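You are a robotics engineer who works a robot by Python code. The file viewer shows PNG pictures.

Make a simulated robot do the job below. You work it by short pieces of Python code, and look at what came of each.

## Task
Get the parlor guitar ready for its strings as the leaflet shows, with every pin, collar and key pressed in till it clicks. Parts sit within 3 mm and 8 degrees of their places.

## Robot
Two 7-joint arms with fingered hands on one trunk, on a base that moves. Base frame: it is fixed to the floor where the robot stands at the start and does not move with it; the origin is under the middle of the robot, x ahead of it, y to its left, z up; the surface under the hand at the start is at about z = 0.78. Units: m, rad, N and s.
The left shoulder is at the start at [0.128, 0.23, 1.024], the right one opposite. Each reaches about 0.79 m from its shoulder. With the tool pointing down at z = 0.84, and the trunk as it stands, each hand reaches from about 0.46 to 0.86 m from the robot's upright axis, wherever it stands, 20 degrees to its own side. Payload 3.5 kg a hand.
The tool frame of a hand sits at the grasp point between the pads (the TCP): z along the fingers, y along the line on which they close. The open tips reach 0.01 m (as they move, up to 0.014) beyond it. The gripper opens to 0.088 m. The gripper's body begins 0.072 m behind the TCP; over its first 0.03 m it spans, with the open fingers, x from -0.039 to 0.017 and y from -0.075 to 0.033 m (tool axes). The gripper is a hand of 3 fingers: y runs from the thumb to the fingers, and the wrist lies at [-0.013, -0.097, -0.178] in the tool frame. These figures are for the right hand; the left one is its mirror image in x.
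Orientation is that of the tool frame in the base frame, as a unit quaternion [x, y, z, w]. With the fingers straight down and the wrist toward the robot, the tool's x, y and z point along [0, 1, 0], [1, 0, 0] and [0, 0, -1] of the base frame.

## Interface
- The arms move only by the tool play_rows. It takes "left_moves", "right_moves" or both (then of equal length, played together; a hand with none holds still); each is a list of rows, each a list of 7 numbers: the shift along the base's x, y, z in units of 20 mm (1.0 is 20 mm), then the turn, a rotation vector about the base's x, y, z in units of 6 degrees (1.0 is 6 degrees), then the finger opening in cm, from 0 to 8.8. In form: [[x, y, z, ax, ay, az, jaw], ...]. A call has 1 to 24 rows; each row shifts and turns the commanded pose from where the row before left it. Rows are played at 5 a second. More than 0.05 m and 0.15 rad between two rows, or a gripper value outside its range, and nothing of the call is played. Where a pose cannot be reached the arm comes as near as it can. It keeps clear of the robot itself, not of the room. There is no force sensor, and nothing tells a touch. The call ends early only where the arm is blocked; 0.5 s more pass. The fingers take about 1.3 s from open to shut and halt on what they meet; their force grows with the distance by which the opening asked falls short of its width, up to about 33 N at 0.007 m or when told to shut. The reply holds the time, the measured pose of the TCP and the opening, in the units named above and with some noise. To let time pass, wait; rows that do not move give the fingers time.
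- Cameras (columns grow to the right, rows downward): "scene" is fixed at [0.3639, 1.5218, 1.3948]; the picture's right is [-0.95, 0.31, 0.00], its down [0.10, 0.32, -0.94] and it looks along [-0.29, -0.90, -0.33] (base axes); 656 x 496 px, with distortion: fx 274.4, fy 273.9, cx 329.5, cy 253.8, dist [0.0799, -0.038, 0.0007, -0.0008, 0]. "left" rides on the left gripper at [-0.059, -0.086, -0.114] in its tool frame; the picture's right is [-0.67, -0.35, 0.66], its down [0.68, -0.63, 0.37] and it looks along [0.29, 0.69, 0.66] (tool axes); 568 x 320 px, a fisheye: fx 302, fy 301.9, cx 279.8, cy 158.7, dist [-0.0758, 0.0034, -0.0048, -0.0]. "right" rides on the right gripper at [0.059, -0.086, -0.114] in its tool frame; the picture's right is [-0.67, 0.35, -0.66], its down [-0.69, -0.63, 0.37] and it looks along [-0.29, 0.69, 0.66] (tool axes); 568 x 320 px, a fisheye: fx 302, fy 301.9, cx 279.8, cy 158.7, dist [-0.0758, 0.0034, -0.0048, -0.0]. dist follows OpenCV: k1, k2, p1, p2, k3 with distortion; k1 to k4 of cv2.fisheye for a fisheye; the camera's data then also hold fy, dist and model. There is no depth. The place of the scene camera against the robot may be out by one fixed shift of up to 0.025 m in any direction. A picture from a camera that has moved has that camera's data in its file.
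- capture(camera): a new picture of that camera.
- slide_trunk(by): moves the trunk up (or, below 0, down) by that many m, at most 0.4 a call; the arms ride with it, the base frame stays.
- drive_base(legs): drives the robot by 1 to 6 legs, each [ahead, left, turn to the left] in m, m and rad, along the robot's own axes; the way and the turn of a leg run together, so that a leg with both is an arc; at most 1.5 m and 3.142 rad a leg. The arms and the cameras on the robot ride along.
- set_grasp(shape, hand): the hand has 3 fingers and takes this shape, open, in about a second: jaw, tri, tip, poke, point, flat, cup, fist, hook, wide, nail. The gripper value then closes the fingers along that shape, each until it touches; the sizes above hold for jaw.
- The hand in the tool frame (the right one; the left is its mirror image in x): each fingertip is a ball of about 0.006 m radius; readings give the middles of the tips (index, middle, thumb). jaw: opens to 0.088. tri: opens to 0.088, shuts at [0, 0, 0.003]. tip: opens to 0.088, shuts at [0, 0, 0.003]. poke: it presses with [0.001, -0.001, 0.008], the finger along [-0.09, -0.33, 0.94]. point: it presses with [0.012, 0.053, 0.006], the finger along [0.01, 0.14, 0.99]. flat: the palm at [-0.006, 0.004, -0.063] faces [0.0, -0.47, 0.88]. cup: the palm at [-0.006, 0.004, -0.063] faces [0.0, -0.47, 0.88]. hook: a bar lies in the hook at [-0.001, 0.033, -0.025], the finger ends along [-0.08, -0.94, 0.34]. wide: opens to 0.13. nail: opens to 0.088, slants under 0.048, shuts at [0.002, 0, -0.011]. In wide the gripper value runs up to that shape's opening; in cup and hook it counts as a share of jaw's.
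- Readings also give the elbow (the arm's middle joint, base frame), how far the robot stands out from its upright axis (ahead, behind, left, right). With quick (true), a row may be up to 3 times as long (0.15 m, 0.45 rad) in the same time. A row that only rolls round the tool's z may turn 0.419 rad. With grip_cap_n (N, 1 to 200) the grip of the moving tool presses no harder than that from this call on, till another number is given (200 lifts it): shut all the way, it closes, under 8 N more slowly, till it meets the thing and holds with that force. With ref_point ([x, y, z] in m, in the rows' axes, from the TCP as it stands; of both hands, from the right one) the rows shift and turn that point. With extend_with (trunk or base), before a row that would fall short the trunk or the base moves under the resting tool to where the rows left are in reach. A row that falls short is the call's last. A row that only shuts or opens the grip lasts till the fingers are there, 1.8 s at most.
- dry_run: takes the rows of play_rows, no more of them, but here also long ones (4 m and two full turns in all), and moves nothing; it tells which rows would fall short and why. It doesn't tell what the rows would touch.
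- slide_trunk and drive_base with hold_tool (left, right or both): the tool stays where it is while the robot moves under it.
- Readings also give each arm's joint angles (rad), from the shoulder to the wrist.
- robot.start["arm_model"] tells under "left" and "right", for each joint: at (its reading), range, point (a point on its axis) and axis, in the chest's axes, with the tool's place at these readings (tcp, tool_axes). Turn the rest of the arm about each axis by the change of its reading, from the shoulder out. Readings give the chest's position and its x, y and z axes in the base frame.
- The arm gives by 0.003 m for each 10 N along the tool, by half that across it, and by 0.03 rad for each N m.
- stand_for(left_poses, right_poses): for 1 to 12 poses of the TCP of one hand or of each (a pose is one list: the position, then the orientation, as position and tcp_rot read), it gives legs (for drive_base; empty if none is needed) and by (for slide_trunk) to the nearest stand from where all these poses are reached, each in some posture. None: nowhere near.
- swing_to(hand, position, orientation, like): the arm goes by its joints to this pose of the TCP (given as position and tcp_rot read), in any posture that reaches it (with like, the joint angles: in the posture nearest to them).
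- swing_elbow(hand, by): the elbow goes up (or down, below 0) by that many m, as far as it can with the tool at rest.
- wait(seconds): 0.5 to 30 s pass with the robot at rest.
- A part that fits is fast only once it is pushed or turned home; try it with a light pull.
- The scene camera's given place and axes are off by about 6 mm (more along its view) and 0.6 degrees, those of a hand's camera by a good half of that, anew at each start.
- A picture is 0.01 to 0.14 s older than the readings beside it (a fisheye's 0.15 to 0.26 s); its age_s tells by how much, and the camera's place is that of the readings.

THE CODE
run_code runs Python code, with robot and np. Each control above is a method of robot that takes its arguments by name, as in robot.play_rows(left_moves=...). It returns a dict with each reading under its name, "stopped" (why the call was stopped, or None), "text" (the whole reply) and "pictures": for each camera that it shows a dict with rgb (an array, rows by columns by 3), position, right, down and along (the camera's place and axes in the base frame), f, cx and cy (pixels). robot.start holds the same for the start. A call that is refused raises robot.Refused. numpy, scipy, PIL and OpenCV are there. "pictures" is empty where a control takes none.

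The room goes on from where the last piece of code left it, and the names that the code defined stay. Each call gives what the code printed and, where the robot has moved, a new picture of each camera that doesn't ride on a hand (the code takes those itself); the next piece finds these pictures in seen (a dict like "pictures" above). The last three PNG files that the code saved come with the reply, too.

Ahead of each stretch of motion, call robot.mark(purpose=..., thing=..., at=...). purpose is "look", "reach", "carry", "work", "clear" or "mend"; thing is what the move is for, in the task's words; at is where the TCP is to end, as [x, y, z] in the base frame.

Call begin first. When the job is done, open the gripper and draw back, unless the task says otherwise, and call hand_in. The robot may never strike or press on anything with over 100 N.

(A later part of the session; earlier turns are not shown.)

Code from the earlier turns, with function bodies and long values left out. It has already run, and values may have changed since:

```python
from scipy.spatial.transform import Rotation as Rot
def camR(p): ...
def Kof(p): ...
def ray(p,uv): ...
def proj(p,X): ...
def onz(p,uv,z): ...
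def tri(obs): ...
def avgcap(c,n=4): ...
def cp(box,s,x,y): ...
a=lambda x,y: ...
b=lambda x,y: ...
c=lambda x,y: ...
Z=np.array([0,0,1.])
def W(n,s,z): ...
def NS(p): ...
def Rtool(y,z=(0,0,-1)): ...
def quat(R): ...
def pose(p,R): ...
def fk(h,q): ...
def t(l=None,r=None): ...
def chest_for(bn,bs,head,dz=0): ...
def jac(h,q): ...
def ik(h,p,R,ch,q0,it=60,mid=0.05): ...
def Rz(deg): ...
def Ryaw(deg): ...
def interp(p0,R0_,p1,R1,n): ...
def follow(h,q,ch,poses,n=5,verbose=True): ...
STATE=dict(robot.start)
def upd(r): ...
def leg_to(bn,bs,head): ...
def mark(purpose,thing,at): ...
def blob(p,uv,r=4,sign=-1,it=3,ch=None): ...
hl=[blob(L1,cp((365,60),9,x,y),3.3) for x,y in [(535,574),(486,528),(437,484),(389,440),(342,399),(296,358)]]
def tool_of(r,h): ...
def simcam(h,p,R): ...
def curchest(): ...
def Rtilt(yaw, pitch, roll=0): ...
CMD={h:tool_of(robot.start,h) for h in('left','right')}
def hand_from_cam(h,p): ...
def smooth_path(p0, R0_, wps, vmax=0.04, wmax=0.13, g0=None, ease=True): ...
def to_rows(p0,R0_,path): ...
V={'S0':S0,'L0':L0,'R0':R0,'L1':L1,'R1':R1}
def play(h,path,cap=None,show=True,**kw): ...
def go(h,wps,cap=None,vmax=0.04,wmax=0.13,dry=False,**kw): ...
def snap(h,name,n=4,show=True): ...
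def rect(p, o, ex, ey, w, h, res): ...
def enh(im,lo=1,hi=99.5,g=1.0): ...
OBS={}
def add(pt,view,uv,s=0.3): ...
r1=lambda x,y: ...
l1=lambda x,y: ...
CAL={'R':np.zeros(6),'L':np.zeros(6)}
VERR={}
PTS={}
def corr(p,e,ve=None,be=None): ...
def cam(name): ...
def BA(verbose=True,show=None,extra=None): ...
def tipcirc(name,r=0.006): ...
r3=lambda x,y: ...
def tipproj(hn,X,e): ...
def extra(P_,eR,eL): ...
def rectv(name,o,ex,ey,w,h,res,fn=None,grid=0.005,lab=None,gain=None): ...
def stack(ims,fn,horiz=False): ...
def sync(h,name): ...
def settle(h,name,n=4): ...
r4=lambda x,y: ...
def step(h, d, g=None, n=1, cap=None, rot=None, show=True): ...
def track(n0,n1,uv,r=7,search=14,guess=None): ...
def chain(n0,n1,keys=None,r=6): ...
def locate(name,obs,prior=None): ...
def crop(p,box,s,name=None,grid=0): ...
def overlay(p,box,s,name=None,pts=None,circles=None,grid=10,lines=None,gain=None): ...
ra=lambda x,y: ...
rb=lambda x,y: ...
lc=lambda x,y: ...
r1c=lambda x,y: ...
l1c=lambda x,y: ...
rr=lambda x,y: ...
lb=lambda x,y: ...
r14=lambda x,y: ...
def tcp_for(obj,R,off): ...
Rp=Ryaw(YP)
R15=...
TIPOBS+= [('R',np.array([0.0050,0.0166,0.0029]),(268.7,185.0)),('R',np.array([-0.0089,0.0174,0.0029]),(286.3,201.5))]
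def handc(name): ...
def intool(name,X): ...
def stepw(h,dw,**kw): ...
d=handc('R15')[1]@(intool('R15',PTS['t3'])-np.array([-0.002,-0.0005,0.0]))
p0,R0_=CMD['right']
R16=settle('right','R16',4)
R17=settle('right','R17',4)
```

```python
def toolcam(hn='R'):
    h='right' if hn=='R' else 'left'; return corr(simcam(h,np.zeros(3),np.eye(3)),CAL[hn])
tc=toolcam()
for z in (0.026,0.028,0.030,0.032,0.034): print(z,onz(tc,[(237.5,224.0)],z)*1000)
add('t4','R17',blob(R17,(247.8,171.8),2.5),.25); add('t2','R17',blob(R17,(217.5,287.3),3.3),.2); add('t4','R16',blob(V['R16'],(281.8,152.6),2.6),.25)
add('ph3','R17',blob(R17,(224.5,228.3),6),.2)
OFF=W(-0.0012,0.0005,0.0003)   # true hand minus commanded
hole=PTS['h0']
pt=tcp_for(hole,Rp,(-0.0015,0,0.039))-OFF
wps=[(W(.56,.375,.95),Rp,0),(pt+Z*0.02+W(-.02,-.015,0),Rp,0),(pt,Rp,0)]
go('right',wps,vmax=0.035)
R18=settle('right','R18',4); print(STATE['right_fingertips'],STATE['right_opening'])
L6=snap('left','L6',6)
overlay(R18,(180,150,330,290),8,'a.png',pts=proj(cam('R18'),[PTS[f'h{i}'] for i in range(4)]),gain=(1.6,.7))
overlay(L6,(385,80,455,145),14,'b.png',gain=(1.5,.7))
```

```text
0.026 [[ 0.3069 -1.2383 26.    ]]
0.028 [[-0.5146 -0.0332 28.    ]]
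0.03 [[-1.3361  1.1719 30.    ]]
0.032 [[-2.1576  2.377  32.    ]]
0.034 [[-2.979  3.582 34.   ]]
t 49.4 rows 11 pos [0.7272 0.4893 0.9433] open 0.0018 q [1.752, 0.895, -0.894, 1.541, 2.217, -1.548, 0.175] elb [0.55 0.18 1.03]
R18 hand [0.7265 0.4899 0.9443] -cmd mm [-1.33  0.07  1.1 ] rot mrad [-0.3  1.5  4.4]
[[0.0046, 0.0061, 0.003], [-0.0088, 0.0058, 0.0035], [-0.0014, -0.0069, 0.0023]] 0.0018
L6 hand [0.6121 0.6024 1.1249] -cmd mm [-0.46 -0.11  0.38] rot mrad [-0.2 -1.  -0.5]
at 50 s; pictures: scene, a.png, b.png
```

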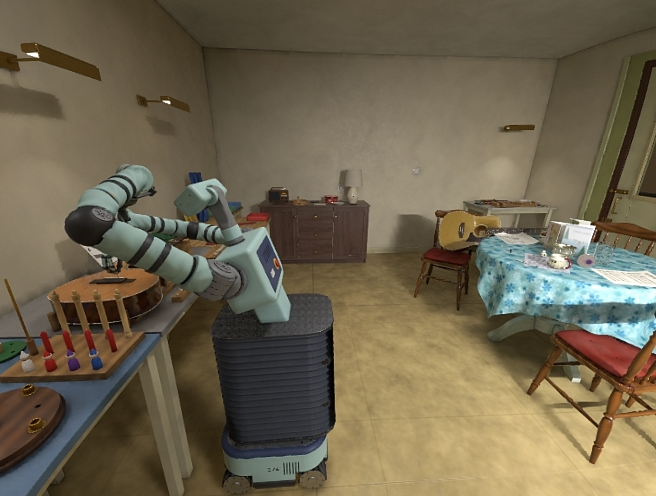

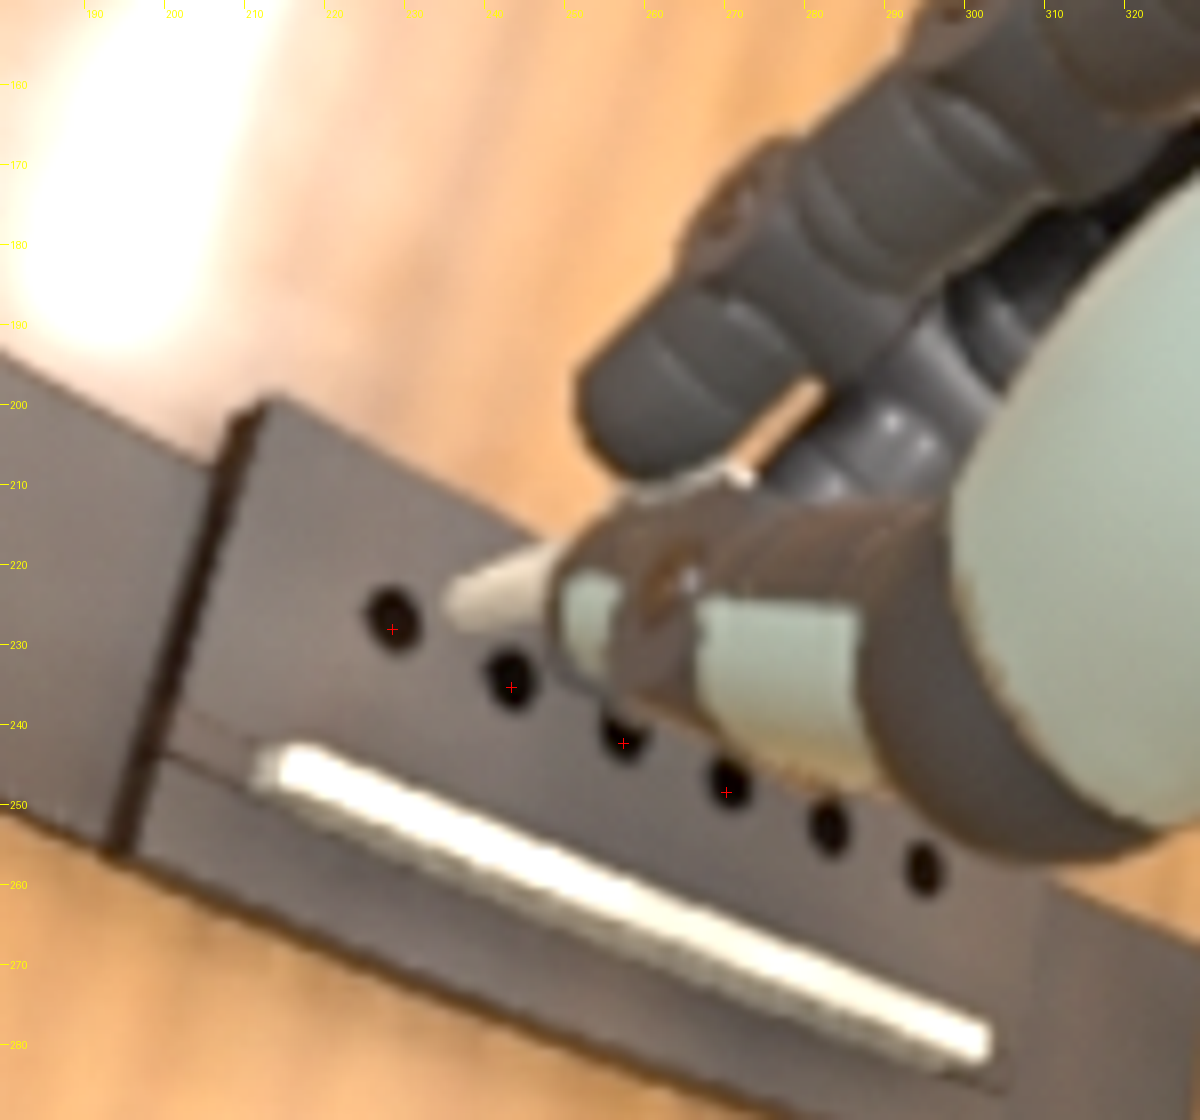

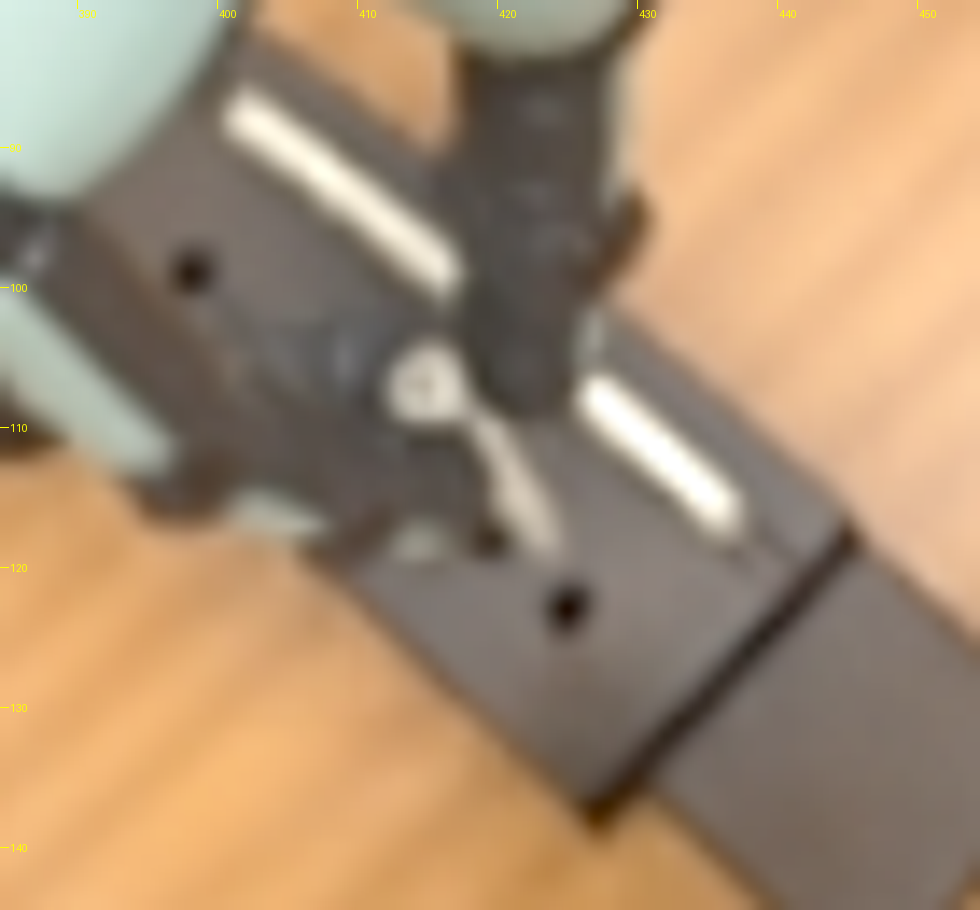

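```python
r18=lambda x,y:cp((180,150),8,x,y)
for i,(x,y) in [(0,(393,619)),(1,(511,680)),(3,(730,784)),(4,(829,829)),(5,(925,871))]: add(f'h{i}','R18',blob(R18,r18(x,y),5.2 if i<2 else 4.6),.15 if i in(0,4,5) else .3)
add('b1','R18',r18(272,391),.5)
for i in (0,5): add(f'h{i}','L6',blob(L6,np.array(hl[i])+[.6,-.5],3.3),.2)
for k in ('w1','w2','b1'): add(k,'L6',track('L2','L6',OBS[k]['L2'][:2],5,3)[0],.5)
BA(show=['h'],extra=extra,verbose=False)
print(np.round(CAL['R']*1000,2),[NS(PTS[f'h{i}']).round(4).tolist() for i in range(6)])
X,e=tri([(cam('R18'),(236.6,224.8)),(cam('L6'),(423.5,118.8))]); print('tip',NS(X),e,'in tool',intool('R18',X)*1000,'to hole',NS(X-PTS['h0'])*1000)
print('head',intool('R18',onz(cam('L6'),(414.7,107.0),handc('R18')[0][2])[0])*1000, NS(handc('R18')[0]-CMD['right'][0])*1000)
stack([overlay(R18,(220,205,260,240),16,gain=(1.2,.8),grid=5),overlay(L6,(405,98,440,133),16,gain=(1.5,.7),grid=5)],'a.png',True)
```

```text
[ 1.26  0.2  -1.37 -0.69  1.39 -1.02] [[0.728, 0.4901, 0.9045], [0.7395, 0.4901, 0.9046], [0.751, 0.4898, 0.9047], [0.7626, 0.4899, 0.9043], [0.7739, 0.49, 0.9045], [0.7855, 0.4899, 0.9045]]
tip [0.7275 0.4892 0.9148] [array([0.3, 0. ]), array([0.1, 0.1])] in tool [-0.8979 -0.155  29.0963] to hole [-0.4671 -0.9683 10.2862]
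head [-2.4419  1.8189 -0.0056] [-1.0851 -0.2582  0.71  ]
at 50 s; pictures: a.png
```

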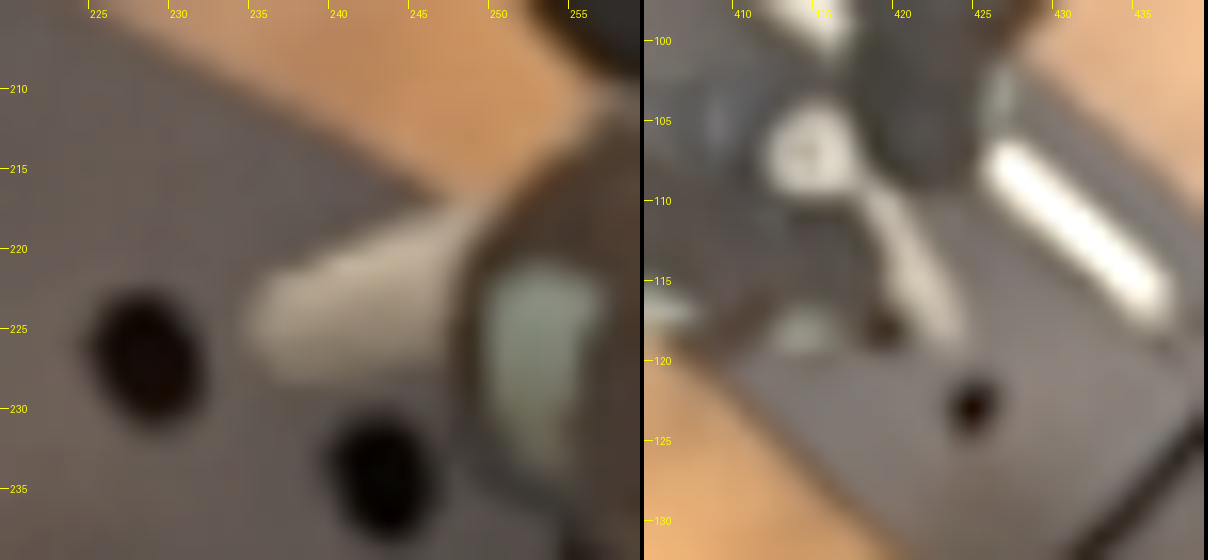

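```python
p0,R0_=CMD['right']; d=W(.0004,.0008,-.0115)
play('right',[(p0+np.r_[d[:2],d[2]*.4],R0_,0),(p0+np.r_[d[:2],d[2]*.8],R0_,0),(p0+d,R0_,0)])
R19=settle('right','R19',4); L7=snap('left','L7',6)
stack([overlay(R19,(220,205,260,240),16,gain=(1.2,.8),grid=5),overlay(L7,(405,98,440,133),16,gain=(1.5,.7),grid=5)],'a.png',True)
o=chain('R18','R19',keys=['b1','h1','h4','h5'])
```

```text
t 50.8 rows 3 pos [0.7269 0.4908 0.9314] open 0.0027 q [1.728, 0.892, -0.895, 1.555, 2.189, -1.527, 0.168] elb [0.55 0.18 1.02]
R19 hand [0.7264 0.4915 0.9319] -cmd mm [-1.86  0.84  0.29] rot mrad [-1.9  0.3  5.2]
L7 hand [0.6121 0.6024 1.1248] -cmd mm [-0.45 -0.12  0.28] rot mrad [-0.1 -1.1 -0.6]
R19 moved mm [  0.12   1.65 -11.84] ve [ 0.4 -0.4  0.1 -0.1 -0.1 -0. ] 1 res 0.01
at 51 s; pictures: scene, a.png
```

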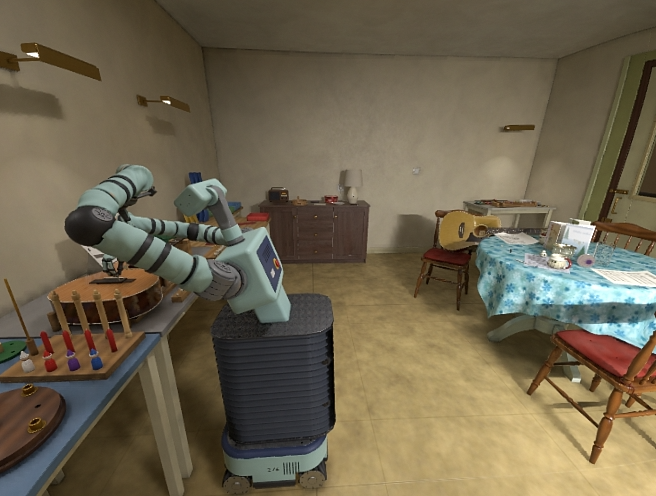

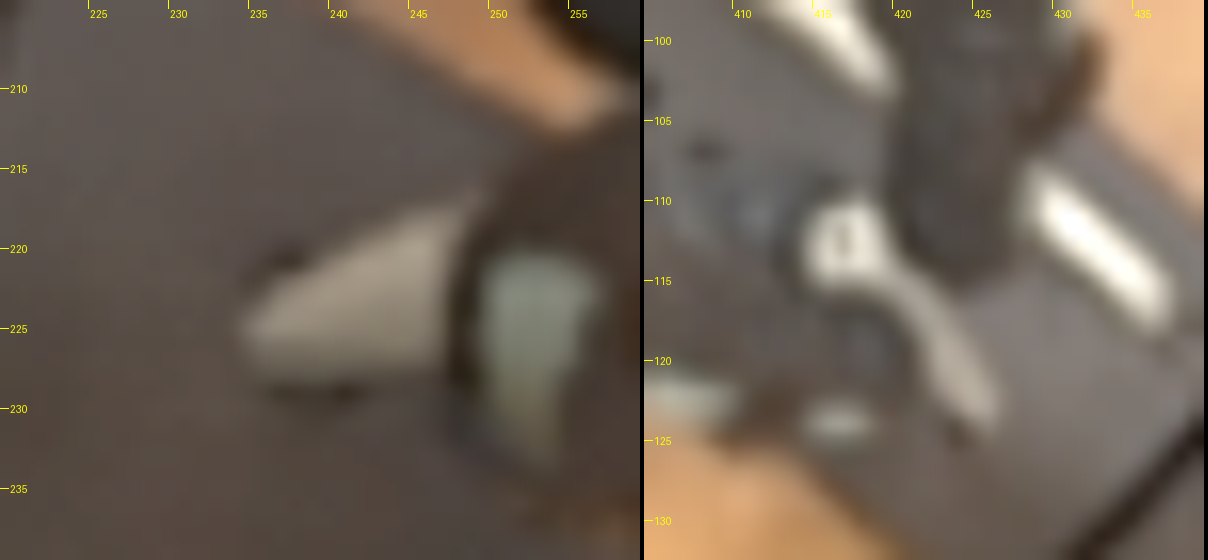

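```python
p0,R0_=CMD['right']; d=R0_@np.array([0.0007,-0.0012,0.0])+W(0,0,-.012)
play('right',[(p0+np.r_[d[:2]*a_,d[2]*b_],R0_,0) for a_,b_ in((0,.2),(.2,.45),(.6,.75),(1,1))])
R20=settle('right','R20',4); L8=snap('left','L8',6); print(STATE['right_fingertips'],STATE['right_opening'])
stack([overlay(R20,(220,180,300,260),8,gain=(1.2,.8),grid=10),overlay(L8,(405,98,440,133),16,gain=(1.5,.7),grid=5)],'a.png',True)
o=chain('R18','R20',keys=['b1','h1','h4','h5'])
```

```text
t 52.5 rows 4 pos [0.727  0.4903 0.9204] open 0.0017 q [1.703, 0.892, -0.895, 1.567, 2.166, -1.51, 0.157] elb [0.54 0.18 1.02]
R20 hand [0.7267 0.4898 0.9215] -cmd mm [-0.53  0.12  1.85] rot mrad [-1.7  1.   3.4]
L8 hand [0.612  0.6024 1.1249] -cmd mm [-0.56 -0.06  0.39] rot mrad [-0.2 -1.1 -0.6]
[[0.0052, 0.0061, 0.0031], [-0.0084, 0.0042, 0.0028], [0.001, -0.0073, 0.0015]] 0.0013
R20 moved mm [ -0.26   0.65 -22.21] ve [-0.1  0.5  0.1  0.1  0.  -0. ] 1 res 0.02
at 53 s; pictures: scene, a.png
```

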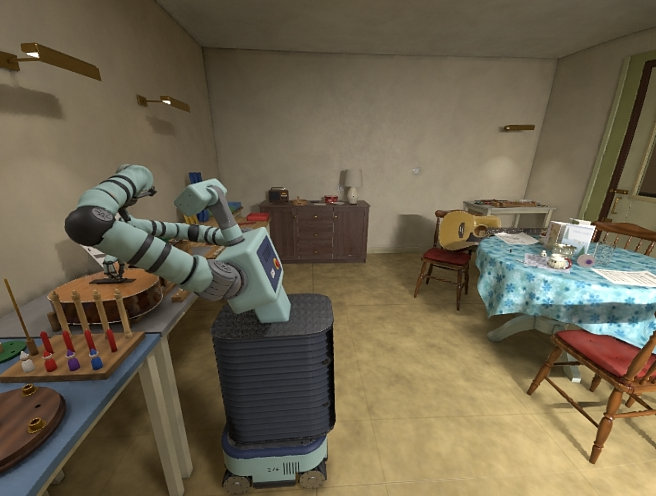

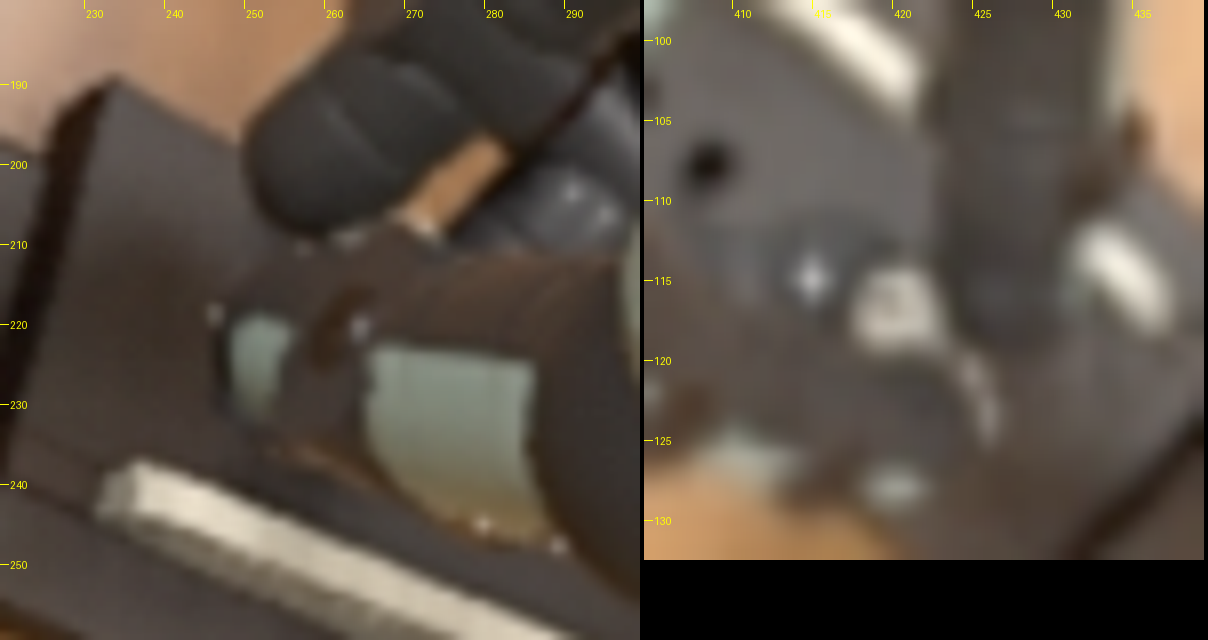

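```python
def onaxis(c_,uv,p0,ax=Z):
    d=ray(c_,uv)[0]; A=np.c_[ax,-d]; s=np.linalg.lstsq(A,c_['position']-p0,rcond=None)[0]
    return s[0],(c_['position']+d*s[1])-(p0+ax*s[0])
def lview(name):
    o={}
    for k in ('w1','w2','b1'):
        u,mx=track('L6',name,OBS[k]['L6'][:2],5,3)
        if mx>0.95: o[k]=u-np.array(OBS[k]['L6'][:2])+proj(cam('L6'),PTS[k])[0]
    locate(name,o); return cam(name)
for nm,uv in (('L6',(414.7,107.0)),('L7',(417.0,112.4)),('L8',(419.6,116.0))):
    c_=lview(nm) if nm!='L6' else cam(nm); h_,e=onaxis(c_,uv,PTS['h0']); print(nm,h_*1000,NS(e)*1000)
print([NS(handc(n_)[0]-PTS['h0'])*1000 for n_ in('R18','R19','R20')])
```

```text
L6 41.31239574397689 [0.2565 0.924  0.    ]
L7 29.296433403238517 [0.5212 1.916  0.    ]
L8 19.462633364755856 [0.4082 1.4869 0.    ]
[array([-1.2419, -0.5804, 39.3838]), array([-1.1189,  1.0738, 27.544 ]), array([-1.5015,  0.0652, 17.1694])]
at 53 s; pictures: none, as the robot has not moved
```

```python
mark('clear','pin',PTS['h0']+Z*0.035)
step('right',(0,0,0),g=1.4,n=1)
step('right',(0,0,0.016),n=2)
R21=settle('right','R21',4); L9=snap('left','L9',6); print(STATE['right_fingertips'],STATE['right_opening'])
stack([overlay(R21,(210,180,290,260),8,gain=(1.2,.8),grid=10),overlay(L9,(405,98,440,133),16,gain=(1.5,.7),grid=5)],'a.png',True)
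o=chain('R18','R21',keys=['b1','h1','h4','h5'])
```

```text
t 54.3 rows 1 pos [0.7268 0.4902 0.92  ] open 0.0149 q [1.702, 0.892, -0.895, 1.569, 2.166, -1.508, 0.157] elb [0.55 0.17 1.01]
t 55.3 rows 2 pos [0.7268 0.4899 0.9368] open 0.0154 q [1.735, 0.895, -0.894, 1.553, 2.199, -1.536, 0.171] elb [0.54 0.18 1.02]
R21 hand [0.7268 0.4903 0.9357] -cmd mm [-0.44  0.69  0.  ] rot mrad [-1.7  1.6  5.6]
L9 hand [0.6121 0.6024 1.1249] -cmd mm [-0.45 -0.12  0.38] rot mrad [-0.1 -1.1 -0.6]
[[0.0047, 0.0125, 0.0023], [-0.0093, 0.0132, 0.0027], [-0.0004, -0.0141, 0.0025]] 0.0154
R21 moved mm [ 0.05  1.07 -8.05] ve [ 0.1  0.3  0.2  0.1  0.  -0. ] 1 res 0.01
at 56 s; pictures: scene, a.png
```

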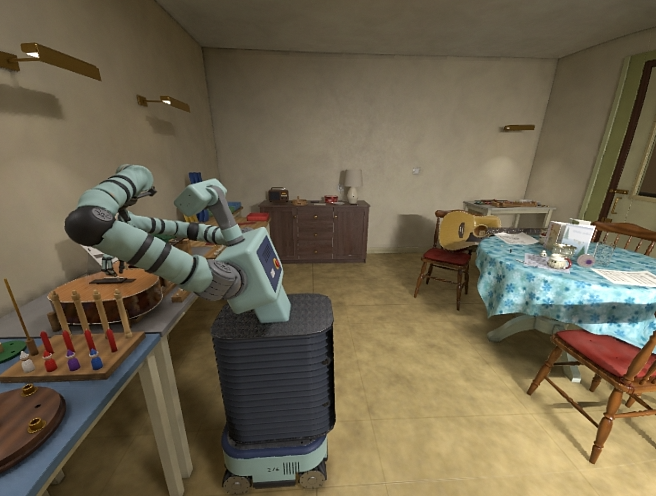

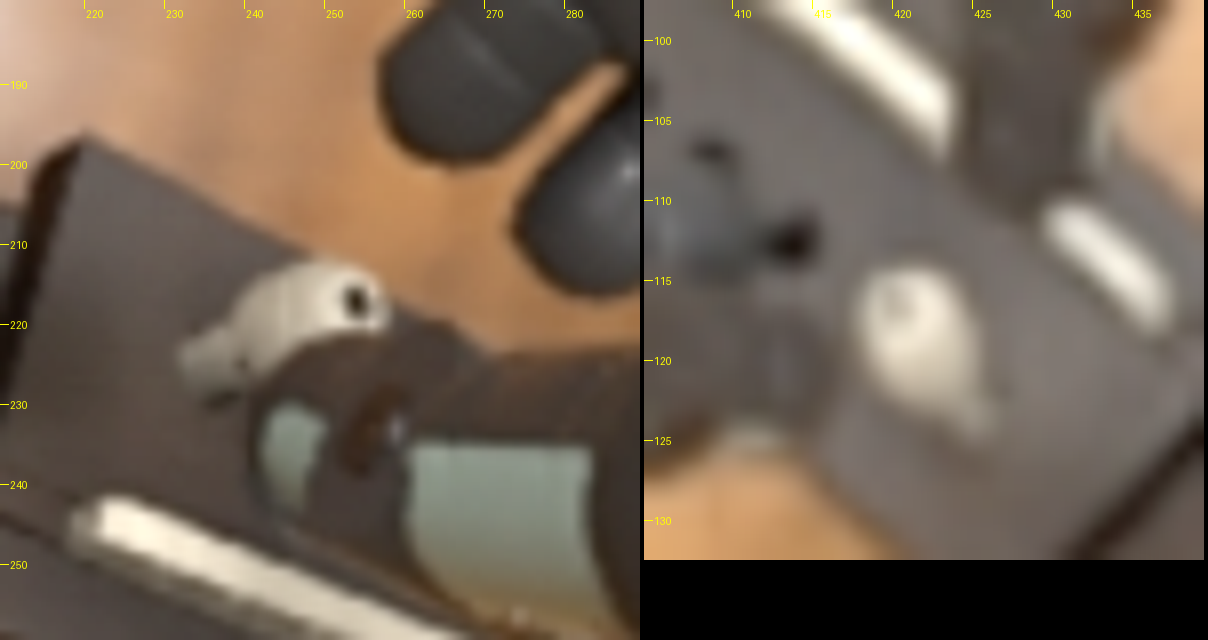

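```python
def rview(name,ref='R18',keys=('b1','w1','w2','w3','h1','h2','h3','h4','h5')):
    o={}
    for k in keys:
        refs=[r_ for r_ in OBS[k] if r_ in ('R18','R14','R12','R11')]
        best=None
        for r_ in refs:
            g=np.array(OBS[k][r_][:2])+proj(cam(name),PTS[k])[0]-proj(cam(r_),PTS[k])[0]
            if not(8<g[0]<560 and 8<g[1]<312): continue
            u,mx=track(r_,name,OBS[k][r_][:2],5,4,g)
            if mx>0.93 and (best is None or mx>best[0]): best=(mx,u-np.array(OBS[k][r_][:2])+proj(cam(r_),PTS[k])[0])
        if best: o[k]=best[1]
    locate(name,o); print(name,list(o),'hand-cmd',np.round(NS(handc(name)[0]-CMD['right'][0])*1000,2),'res',np.round(np.abs(proj(cam(name),[PTS[k] for k in o])-np.array(list(o.values()))).max(),2)); return cam(name)
for k,uv in (('w1',None),('w2',None),('w3',None)):
    g=np.array(OBS[k]['R11'][:2])+proj(cam('R18'),PTS[k])[0]-proj(cam('R11'),PTS[k])[0]; print(k,g)
    if 8<g[1]<312:
        u,mx=track('R11','R18',OBS[k]['R11'][:2],4,4,g); print(u,mx); add(k,'R18',u,.4)
BA(extra=extra,verbose=False)
X,e=tri([(rview('R21'),blob(R21,(253.9,217),2.6)),(lview('L9'),(420.2,116.4))]); print('top',NS(X-PTS['h0'])*1000,e)
print(onz(toolcam(),(267.3,190.3),0.0028))
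IDX=np.array([0.0052,0.0130,0.0028])
top=X
d=top+Z*0.0055-(handc('R21')[0]+handc('R21')[1]@IDX); print(NS(d)*1000)
mark('work','pin',CMD['right'][0]+d-Z*0.012)
p0,R0_=CMD['right']
play('right',[(p0+np.r_[d[:2]*a_,d[2]*b_],R0_,1.4) for a_,b_ in((.6,.1),(1,.4),(1,.8),(1,1))]+[(p0+d-Z*0.003,R0_,1.4),(p0+d-Z*0.006,R0_,1.4)])
R22=settle('right','R22',4); L10=snap('left','L10',6); print(STATE['right_fingertips'],STATE['right_opening'])
rview('R22');lview('L10')
stack([overlay(R22,(220,160,300,240),8,gain=(1.2,.8),grid=10),overlay(L10,(405,98,440,133),16,gain=(1.5,.7),grid=5)],'a.png',True)
```

```text
w1 [163.8529 184.3319]
[164.3201 183.9356] 0.9805223345756531
w2 [144.8326 232.518 ]
[144.5004 231.3181] 0.9427793025970459
w3 [326.5586 304.0153]
[326.1748 303.9214] 0.9878645539283752
R21 ['b1', 'w1', 'w2', 'w3'] hand-cmd [-0.99  0.28  0.87] res 0.41
top [ 0.1921  1.1463 18.3932] [array([0.5, 0.1]), array([0.2, 0.2])]
[[0.0044 0.0134 0.0028]]
[  3.6476 -12.5836  -5.2204]
t 57.3 rows 6 pos [0.7292 0.4763 0.9281] open 0.0155 q [1.702, 0.916, -0.881, 1.555, 2.197, -1.529, 0.136] elb [0.54 0.17 1.02]
R22 hand [0.7299 0.4786 0.9282] -cmd mm [-0.94  1.54  3.74] rot mrad [ 4.9 -0.5  2.2]
L10 hand [0.6119 0.6023 1.1248] -cmd mm [-0.65 -0.17  0.28] rot mrad [-0.1 -1.1 -0.6]
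[[0.005, 0.0122, 0.0028], [-0.0093, 0.0132, 0.0027], [-0.0004, -0.0141, 0.0025]] 0.0151
R22 ['b1', 'w1', 'w2', 'w3', 'h1'] hand-cmd [-1.47  0.64  4.06] res 0.18
at 58 s; pictures: scene, a.png
```

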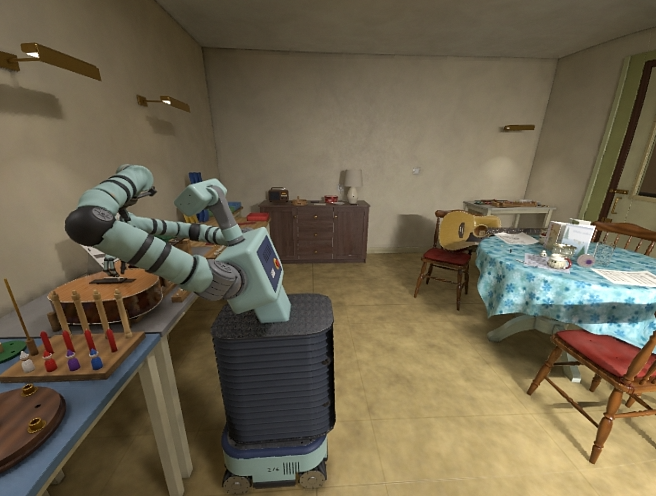

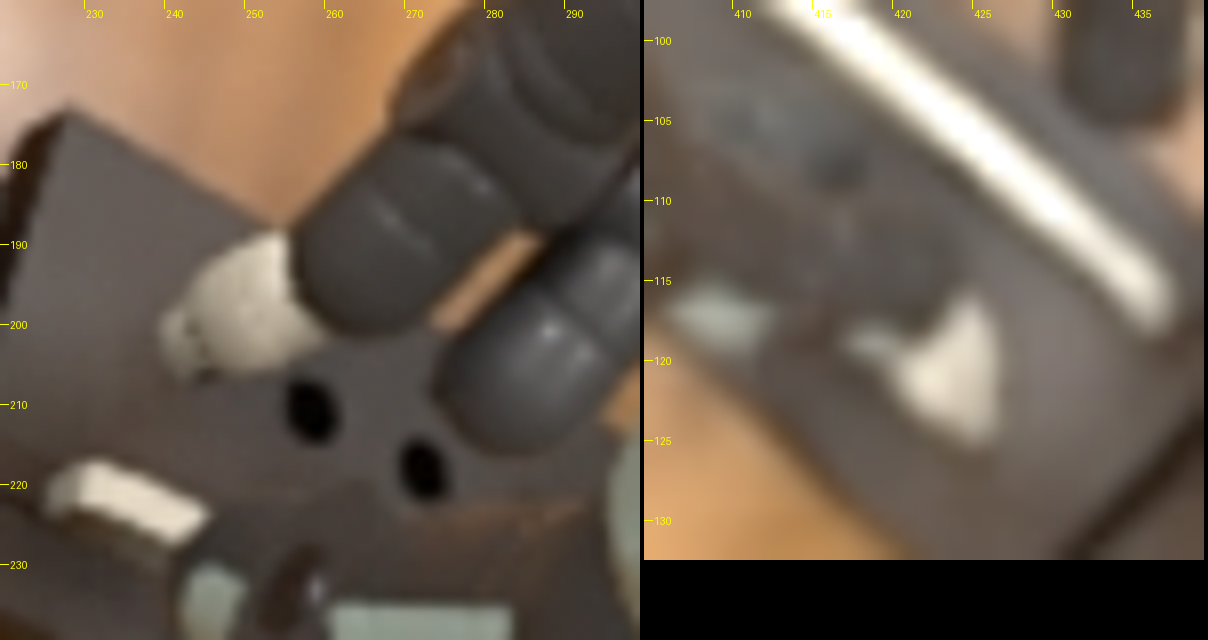

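```python
step('right',(0,0,-0.008),n=3)
R23=settle('right','R23',4); L11=snap('left','L11',6); print(STATE['right_fingertips'],STATE['right_opening'])
rview('R23');lview('L11'); print(NS(handc('R23')[0]-PTS['h0'])*1000)
stack([overlay(R23,(220,160,300,240),8,gain=(1.2,.8),grid=10),overlay(L11,(405,98,440,133),16,gain=(1.5,.7),grid=5)],'a.png',True)
```

```text
t 58.6 rows 3 pos [0.7303 0.4794 0.9226] open 0.0155 q [1.686, 0.913, -0.88, 1.559, 2.185, -1.517, 0.127] elb [0.54 0.17 1.01]
R23 hand [0.7295 0.4766 0.9226] -cmd mm [-1.38 -0.43  6.2 ] rot mrad [ 7.4 -0.3  3.4]
L11 hand [0.6118 0.6011 1.1257] -cmd mm [-0.67 -1.43  1.2 ] rot mrad [-0.5 -1.5 -1.2]
[[0.005, 0.0122, 0.0028], [-0.0093, 0.0132, 0.0027], [-0.0004, -0.0141, 0.0025]] 0.0147
R23 ['b1', 'w1', 'w2', 'w3', 'h1'] hand-cmd [-1.75  0.8   6.47] res 0.26
[  1.1699 -12.2199  18.3119]
at 59 s; pictures: scene, a.png
```

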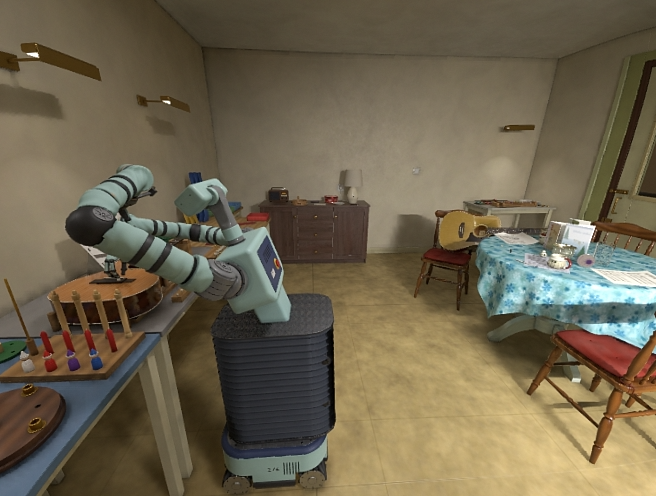

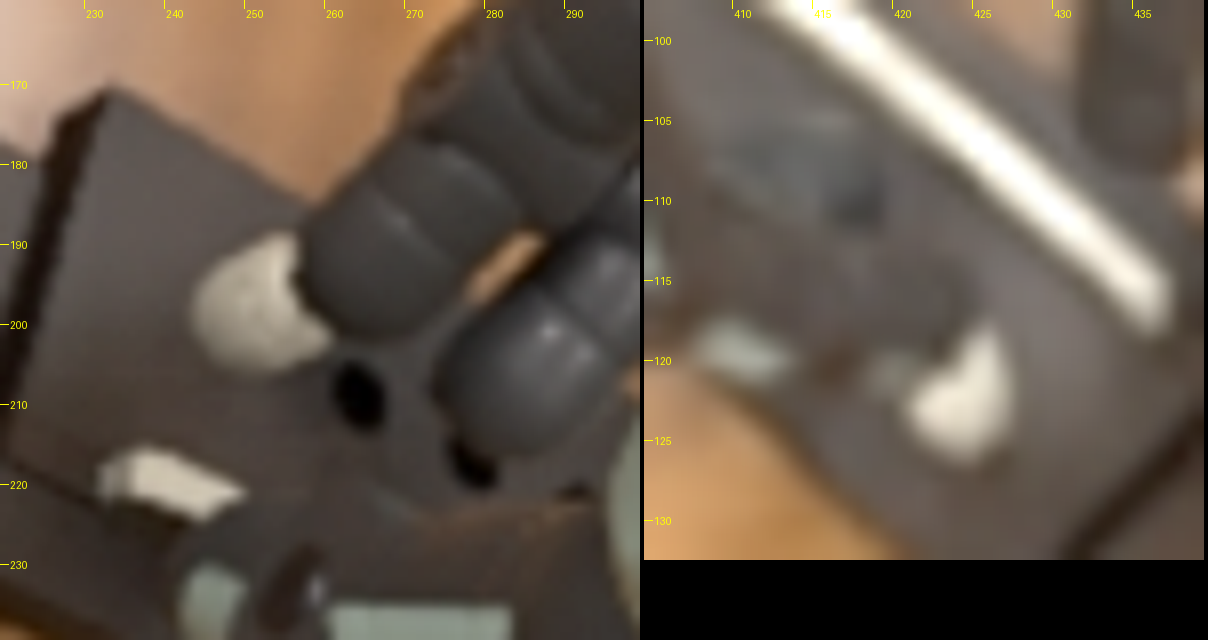

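```python
step('right',(0,0,-0.0035),n=2)
R24=settle('right','R24',4); L12=snap('left','L12',6); print(STATE['right_fingertips'],STATE['right_opening'])
rview('R24');lview('L12'); print(NS(handc('R24')[0]-PTS['h0'])*1000)
for n_ in('R23','R24'):
    print(blob(V[n_],(264.5,209),5.5),track('R23',n_,(247,200),5,3))
stack([overlay(R24,(220,160,300,240),8,gain=(1.2,.8),grid=10),overlay(L12,(405,98,440,133),16,gain=(1.5,.7),grid=5)],'a.png',True)
```

```text
t 59.9 rows 2 pos [0.7295 0.4777 0.9211] open 0.0156 q [1.681, 0.913, -0.876, 1.559, 2.182, -1.51, 0.122] elb [0.54 0.17 1.01]
R24 hand [0.7287 0.4785 0.922 ] -cmd mm [-2.2   1.47  9.04] rot mrad [12.8 -2.4  3.5]
L12 hand [0.6116 0.6009 1.1258] -cmd mm [-0.92 -1.59  1.22] rot mrad [-0.4 -1.6 -1.3]
[[0.005, 0.0122, 0.0028], [-0.0093, 0.0132, 0.0027], [-0.0004, -0.0141, 0.0025]] 0.0154
R24 ['b1', 'w1', 'w2', 'w3', 'h1'] hand-cmd [-1.66  0.74  9.74] res 0.25
[  1.2539 -12.2802  18.0782]
(np.float64(264.34590601917336), np.float64(209.14505736287916)) (array([247., 200.]), 0.9999997019767761)
(np.float64(264.38820577644987), np.float64(209.06950509461424)) (array([247.0663, 199.6487]), 0.9925636649131775)
at 61 s; pictures: scene, a.png
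```

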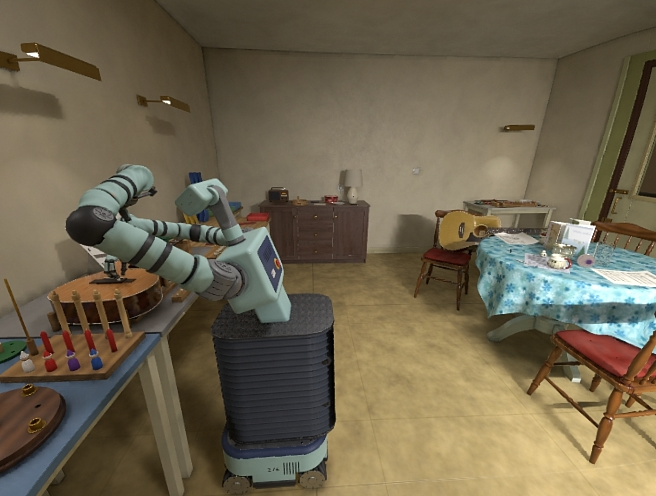

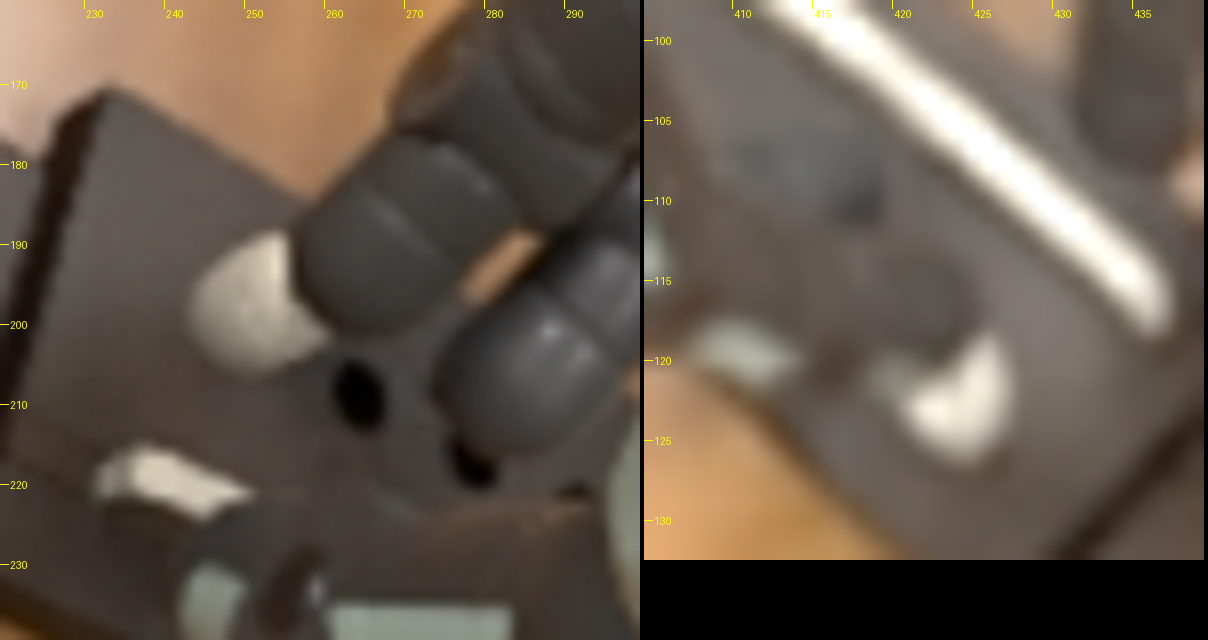

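```python
NV=[25]
def nn(h='R'):
    NV[0]+=1; return f'{h}{NV[0]}'
PINOFF=np.array([-0.0022,0.0010,0.0])
def to_pin(i,yaw=75):
    Rp=Ryaw(yaw); pin=PTS[f't{i}'].copy(); pin[2]=0.8174
    pt=tcp_for(pin,Rp,PINOFF+[0,0,0.012])-W(-0.0018,0.0007,0.0003)
    mark('reach','pin',pt-Z*0.012)
    p0,R0_=CMD['right']
    wps=[(np.r_[p0[:2],0.942]+W(-.004,-.003,0),R0_,1.5),(W(.60,NS(pt)[1]+.02,.945),Rp,2.2),(np.r_[pt[:2],0.9]+W(.004,0,0),Rp,2.2),(pt,Rp,2.2)]
    go('right',wps)
    n_=nn(); settle('right',n_,4)
    uv=proj(cam(n_),pin)[0]
    u=blob(V[n_],uv,3.6,it=1); u=blob(V[n_],u,2.8)
    X=onz(cam(n_),u,0.8174)[0]; cur=intool(n_,X); print('dot',np.round(u,1),'pred',np.round(uv,1),'in tool',cur*1000)
    ln=nn('L'); snap('left',ln,4,show=False)
    stack([overlay(V[n_],(225,180,305,260),7,pts=[u],gain=(1.2,.8)),overlay(V[ln],(385,85,440,140),10,gain=(1.3,.7))],'a.png',True)
    return n_,X,ln
n_,X,ln=to_pin(2)
print(onaxis(lview(ln),blob(V[ln],(422.2,119.6),1.6),PTS['h0']))
```

```text
t 63.1 rows 11 pos [0.5456 0.3241 0.8293] open 0.0225 q [0.963, 1.728, -0.637, 2.363, 2.204, -0.972, -0.225] elb [0.34 0.01 1.05]
R26 hand [0.5453 0.3246 0.8312] -cmd mm [-1.16 -0.45  2.06] rot mrad [0.4 0.8 4.3]
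dot [254.6 216.4] pred [254.2 217. ] in tool [-1.3652  2.5003 13.7604]
(np.float64(0.017672789311620314), array([0.0012, 0.0021, 0.    ]))
at 64 s; pictures: scene, a.png
```

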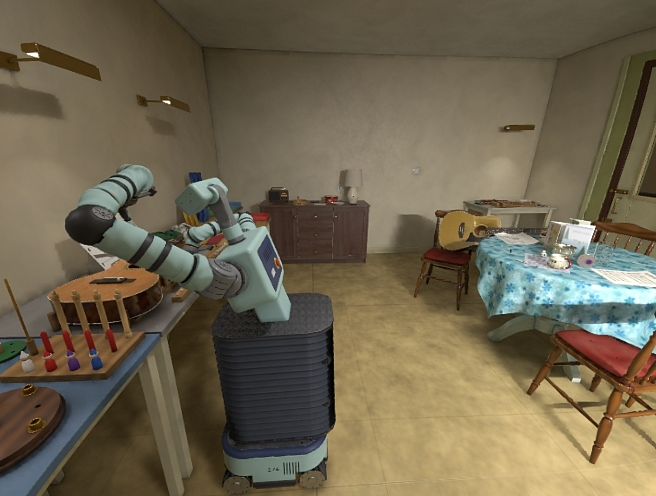

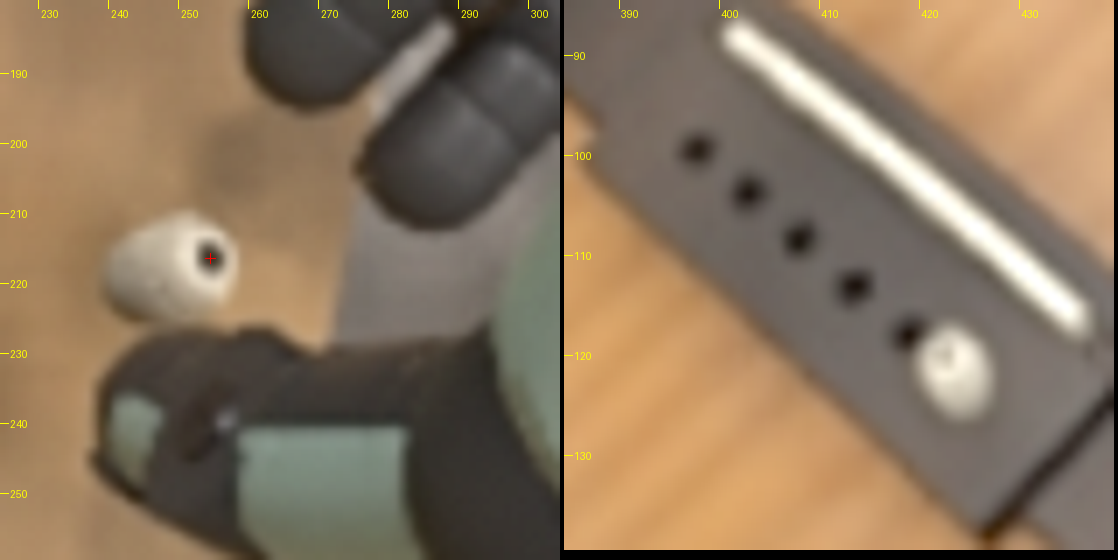

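```python
OFFS={'right':W(-0.0012,0.0004,0.0007),'left':W(0,0,0)}
def fuse(name,h='right'):
    tp=V[name]['hand'][0]; f=(tp+np.array(STATE[h+'_position'])+1.3*(CMD[h][0]+OFFS[h]))/3.3
    VERR[name]=np.r_[f-tp,0,0,0]; return f
def grab_pin(n_):
    fuse(n_); u=blob(V[n_],proj(cam(n_),X_[0])[0],3.6,it=1); u=blob(V[n_],u,2.8)
    cur=intool(n_,onz(cam(n_),u,0.8174)[0]); d=handc(n_)[1]@(cur-PINOFF); print('pin in tool',np.round(cur*1000,1),'move',np.round(NS(d)*1000,1))
    assert np.linalg.norm(d[:2])<0.005
    p0,R0_=CMD['right']
    play('right',[(p0+np.r_[d[:2]*.8,d[2]*.3],R0_,1.7),(p0+np.r_[d[:2],d[2]*.7],R0_,1.7),(p0+d,R0_,1.7)],show=False)
    step('right',(0,0,0),g=0,n=1,cap=6)
TIPT=np.array([-0.0018,0.0010,0.029])
def to_hole(j,yaw=75):
    Rp=Ryaw(yaw); p0,R0_=CMD['right']
    pt=tcp_for(PTS[f'h{j}'],Rp,TIPT+[0,0,0.009])-OFFS['right']
    mark('carry','pin',pt-Z*0.022)
    pre=[(p0+Z*z_,R0_,0) for z_ in(.004,.011,.02,.032)]
    path=pre+smooth_path(p0+Z*.032,R0_,[(np.r_[p0[:2],0.95]+W(.012,.008,0),R0_,0),(pt+Z*0.016+W(-.02,-.015,0),Rp,0),(pt,Rp,0)],vmax=0.038,g0=0)
    play('right',path)
    n_=nn(); settle('right',n_,4,); ln=nn('L'); snap('left',ln,5,show=False)
    rview(n_); lview(ln); print(STATE['right_fingertips'],STATE['right_opening'])
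    hu=proj(cam(n_),PTS[f'h{j}'])[0]; hv=proj(cam(ln),PTS[f'h{j}'])[0]
    bx=(int(hv[0])-20,int(hv[1])-25)
    stack([overlay(V[n_],(220,205,260,240),16,gain=(1.2,.8),grid=5,pts=[hu]),overlay(V[ln],(bx[0],bx[1],bx[0]+35,bx[1]+35),16,gain=(1.5,.7),grid=5,pts=[hv])],'a.png',True)
    return n_,ln
X_=[X]; grab_pin(n_)
n_,ln=to_hole(1)
```

```text
pin in tool [-0.9  1.8 12.8] move [ -1.1   1.1 -12.8]
t 66.2 rows 1 pos [0.5435 0.3263 0.8164] open 0.0004 q [0.941, 1.707, -0.656, 2.37, 2.145, -0.949, -0.216] elb [0.34 0.01 1.04]
t 70.4 rows 15 pos [0.7365 0.4879 0.9419] open 0.0 q [1.759, 0.883, -0.892, 1.497, 2.222, -1.56, 0.148] elb [0.55 0.18 1.02]
R28 hand [0.7364 0.4884 0.9435] -cmd mm [-2.28 -0.69  1.47] rot mrad [0.4 0.8 4.3]
R28 ['b1', 'w1', 'w2', 'w3', 'h1', 'h3', 'h4'] hand-cmd [-2.42 -1.39  0.49] res 0.4
[[0.0042, 0.0031, 0.0028], [-0.0104, 0.0078, 0.0041], [0.0, -0.0047, 0.0034]] 0.0
at 71 s; pictures: scene, a.png
```

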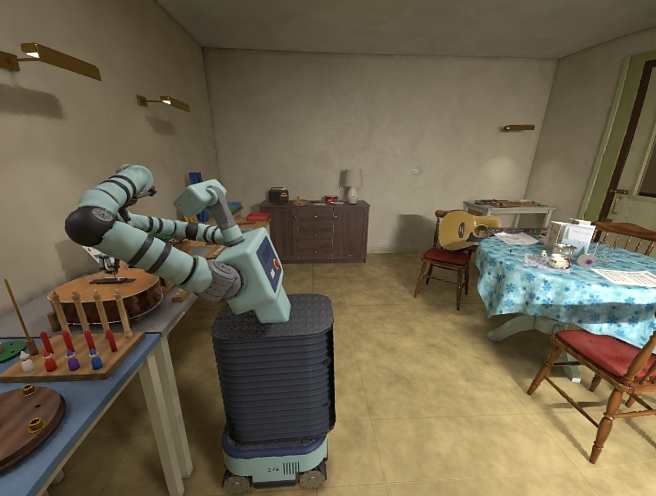

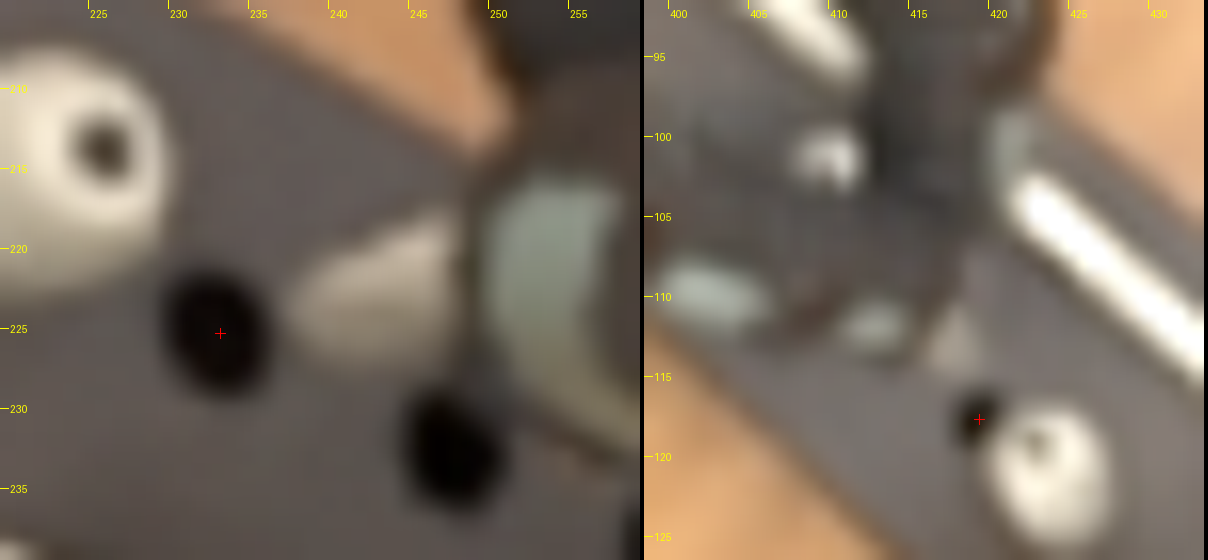

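```python
def pin_meas(n_,ln,j,tipR,tipL,headL):
    X,e=tri([(cam(n_),tipR),(cam(ln),tipL)]); t_=intool(n_,X)
    # head: on the left ray, 31 mm from the tip
    c_=cam(ln); d=ray(c_,headL)[0]; ts=np.linspace(0.25,0.45,2001); P_=c_['position']+ts[:,None]*d
    P_=P_[P_[:,2]>X[2]+0.02]; H=P_[np.abs(np.linalg.norm(P_-X,axis=1)-0.031).argmin()]
    hu=blob(V[n_],proj(cam(n_),PTS[f'h{j}'])[0],5.3); Hh=onz(cam(n_),hu,PTS[f'h{j}'][2])[0]
    print('tip tool',np.round(t_*1000,1),e,'head tool',np.round(intool(n_,H)*1000,1),'tip-hole',np.round(NS(X-Hh)*1000,2),'holeerr',np.round(NS(Hh-PTS[f'h{j}'])*1000,2))
    return X,H,Hh
T_,H_,Hh=pin_meas(n_,ln,1,(240.3,223.6),(417.9,113.8),(409.6,101.7))
X,e=tri([(cam(n_),blob(V[n_],(226,213.8),3)),(cam(ln),(423.0,119.1))]); print('pin0 top',NS(X-PTS['h0'])*1000,e)
```

```text
tip tool [-2.5  2.  28.7] [array([0.4, 0.1]), array([0.2, 0.1])] head tool [-2.6  3.  -2.3] tip-hole [-0.14 -0.93  9.11] holeerr [-0.16 -0.06  0.  ]
pin0 top [-0.1739 -0.1987 10.0948] [array([0.2, 0. ]), array([0.1, 0.1])]
at 71 s; pictures: none, as the robot has not moved
```

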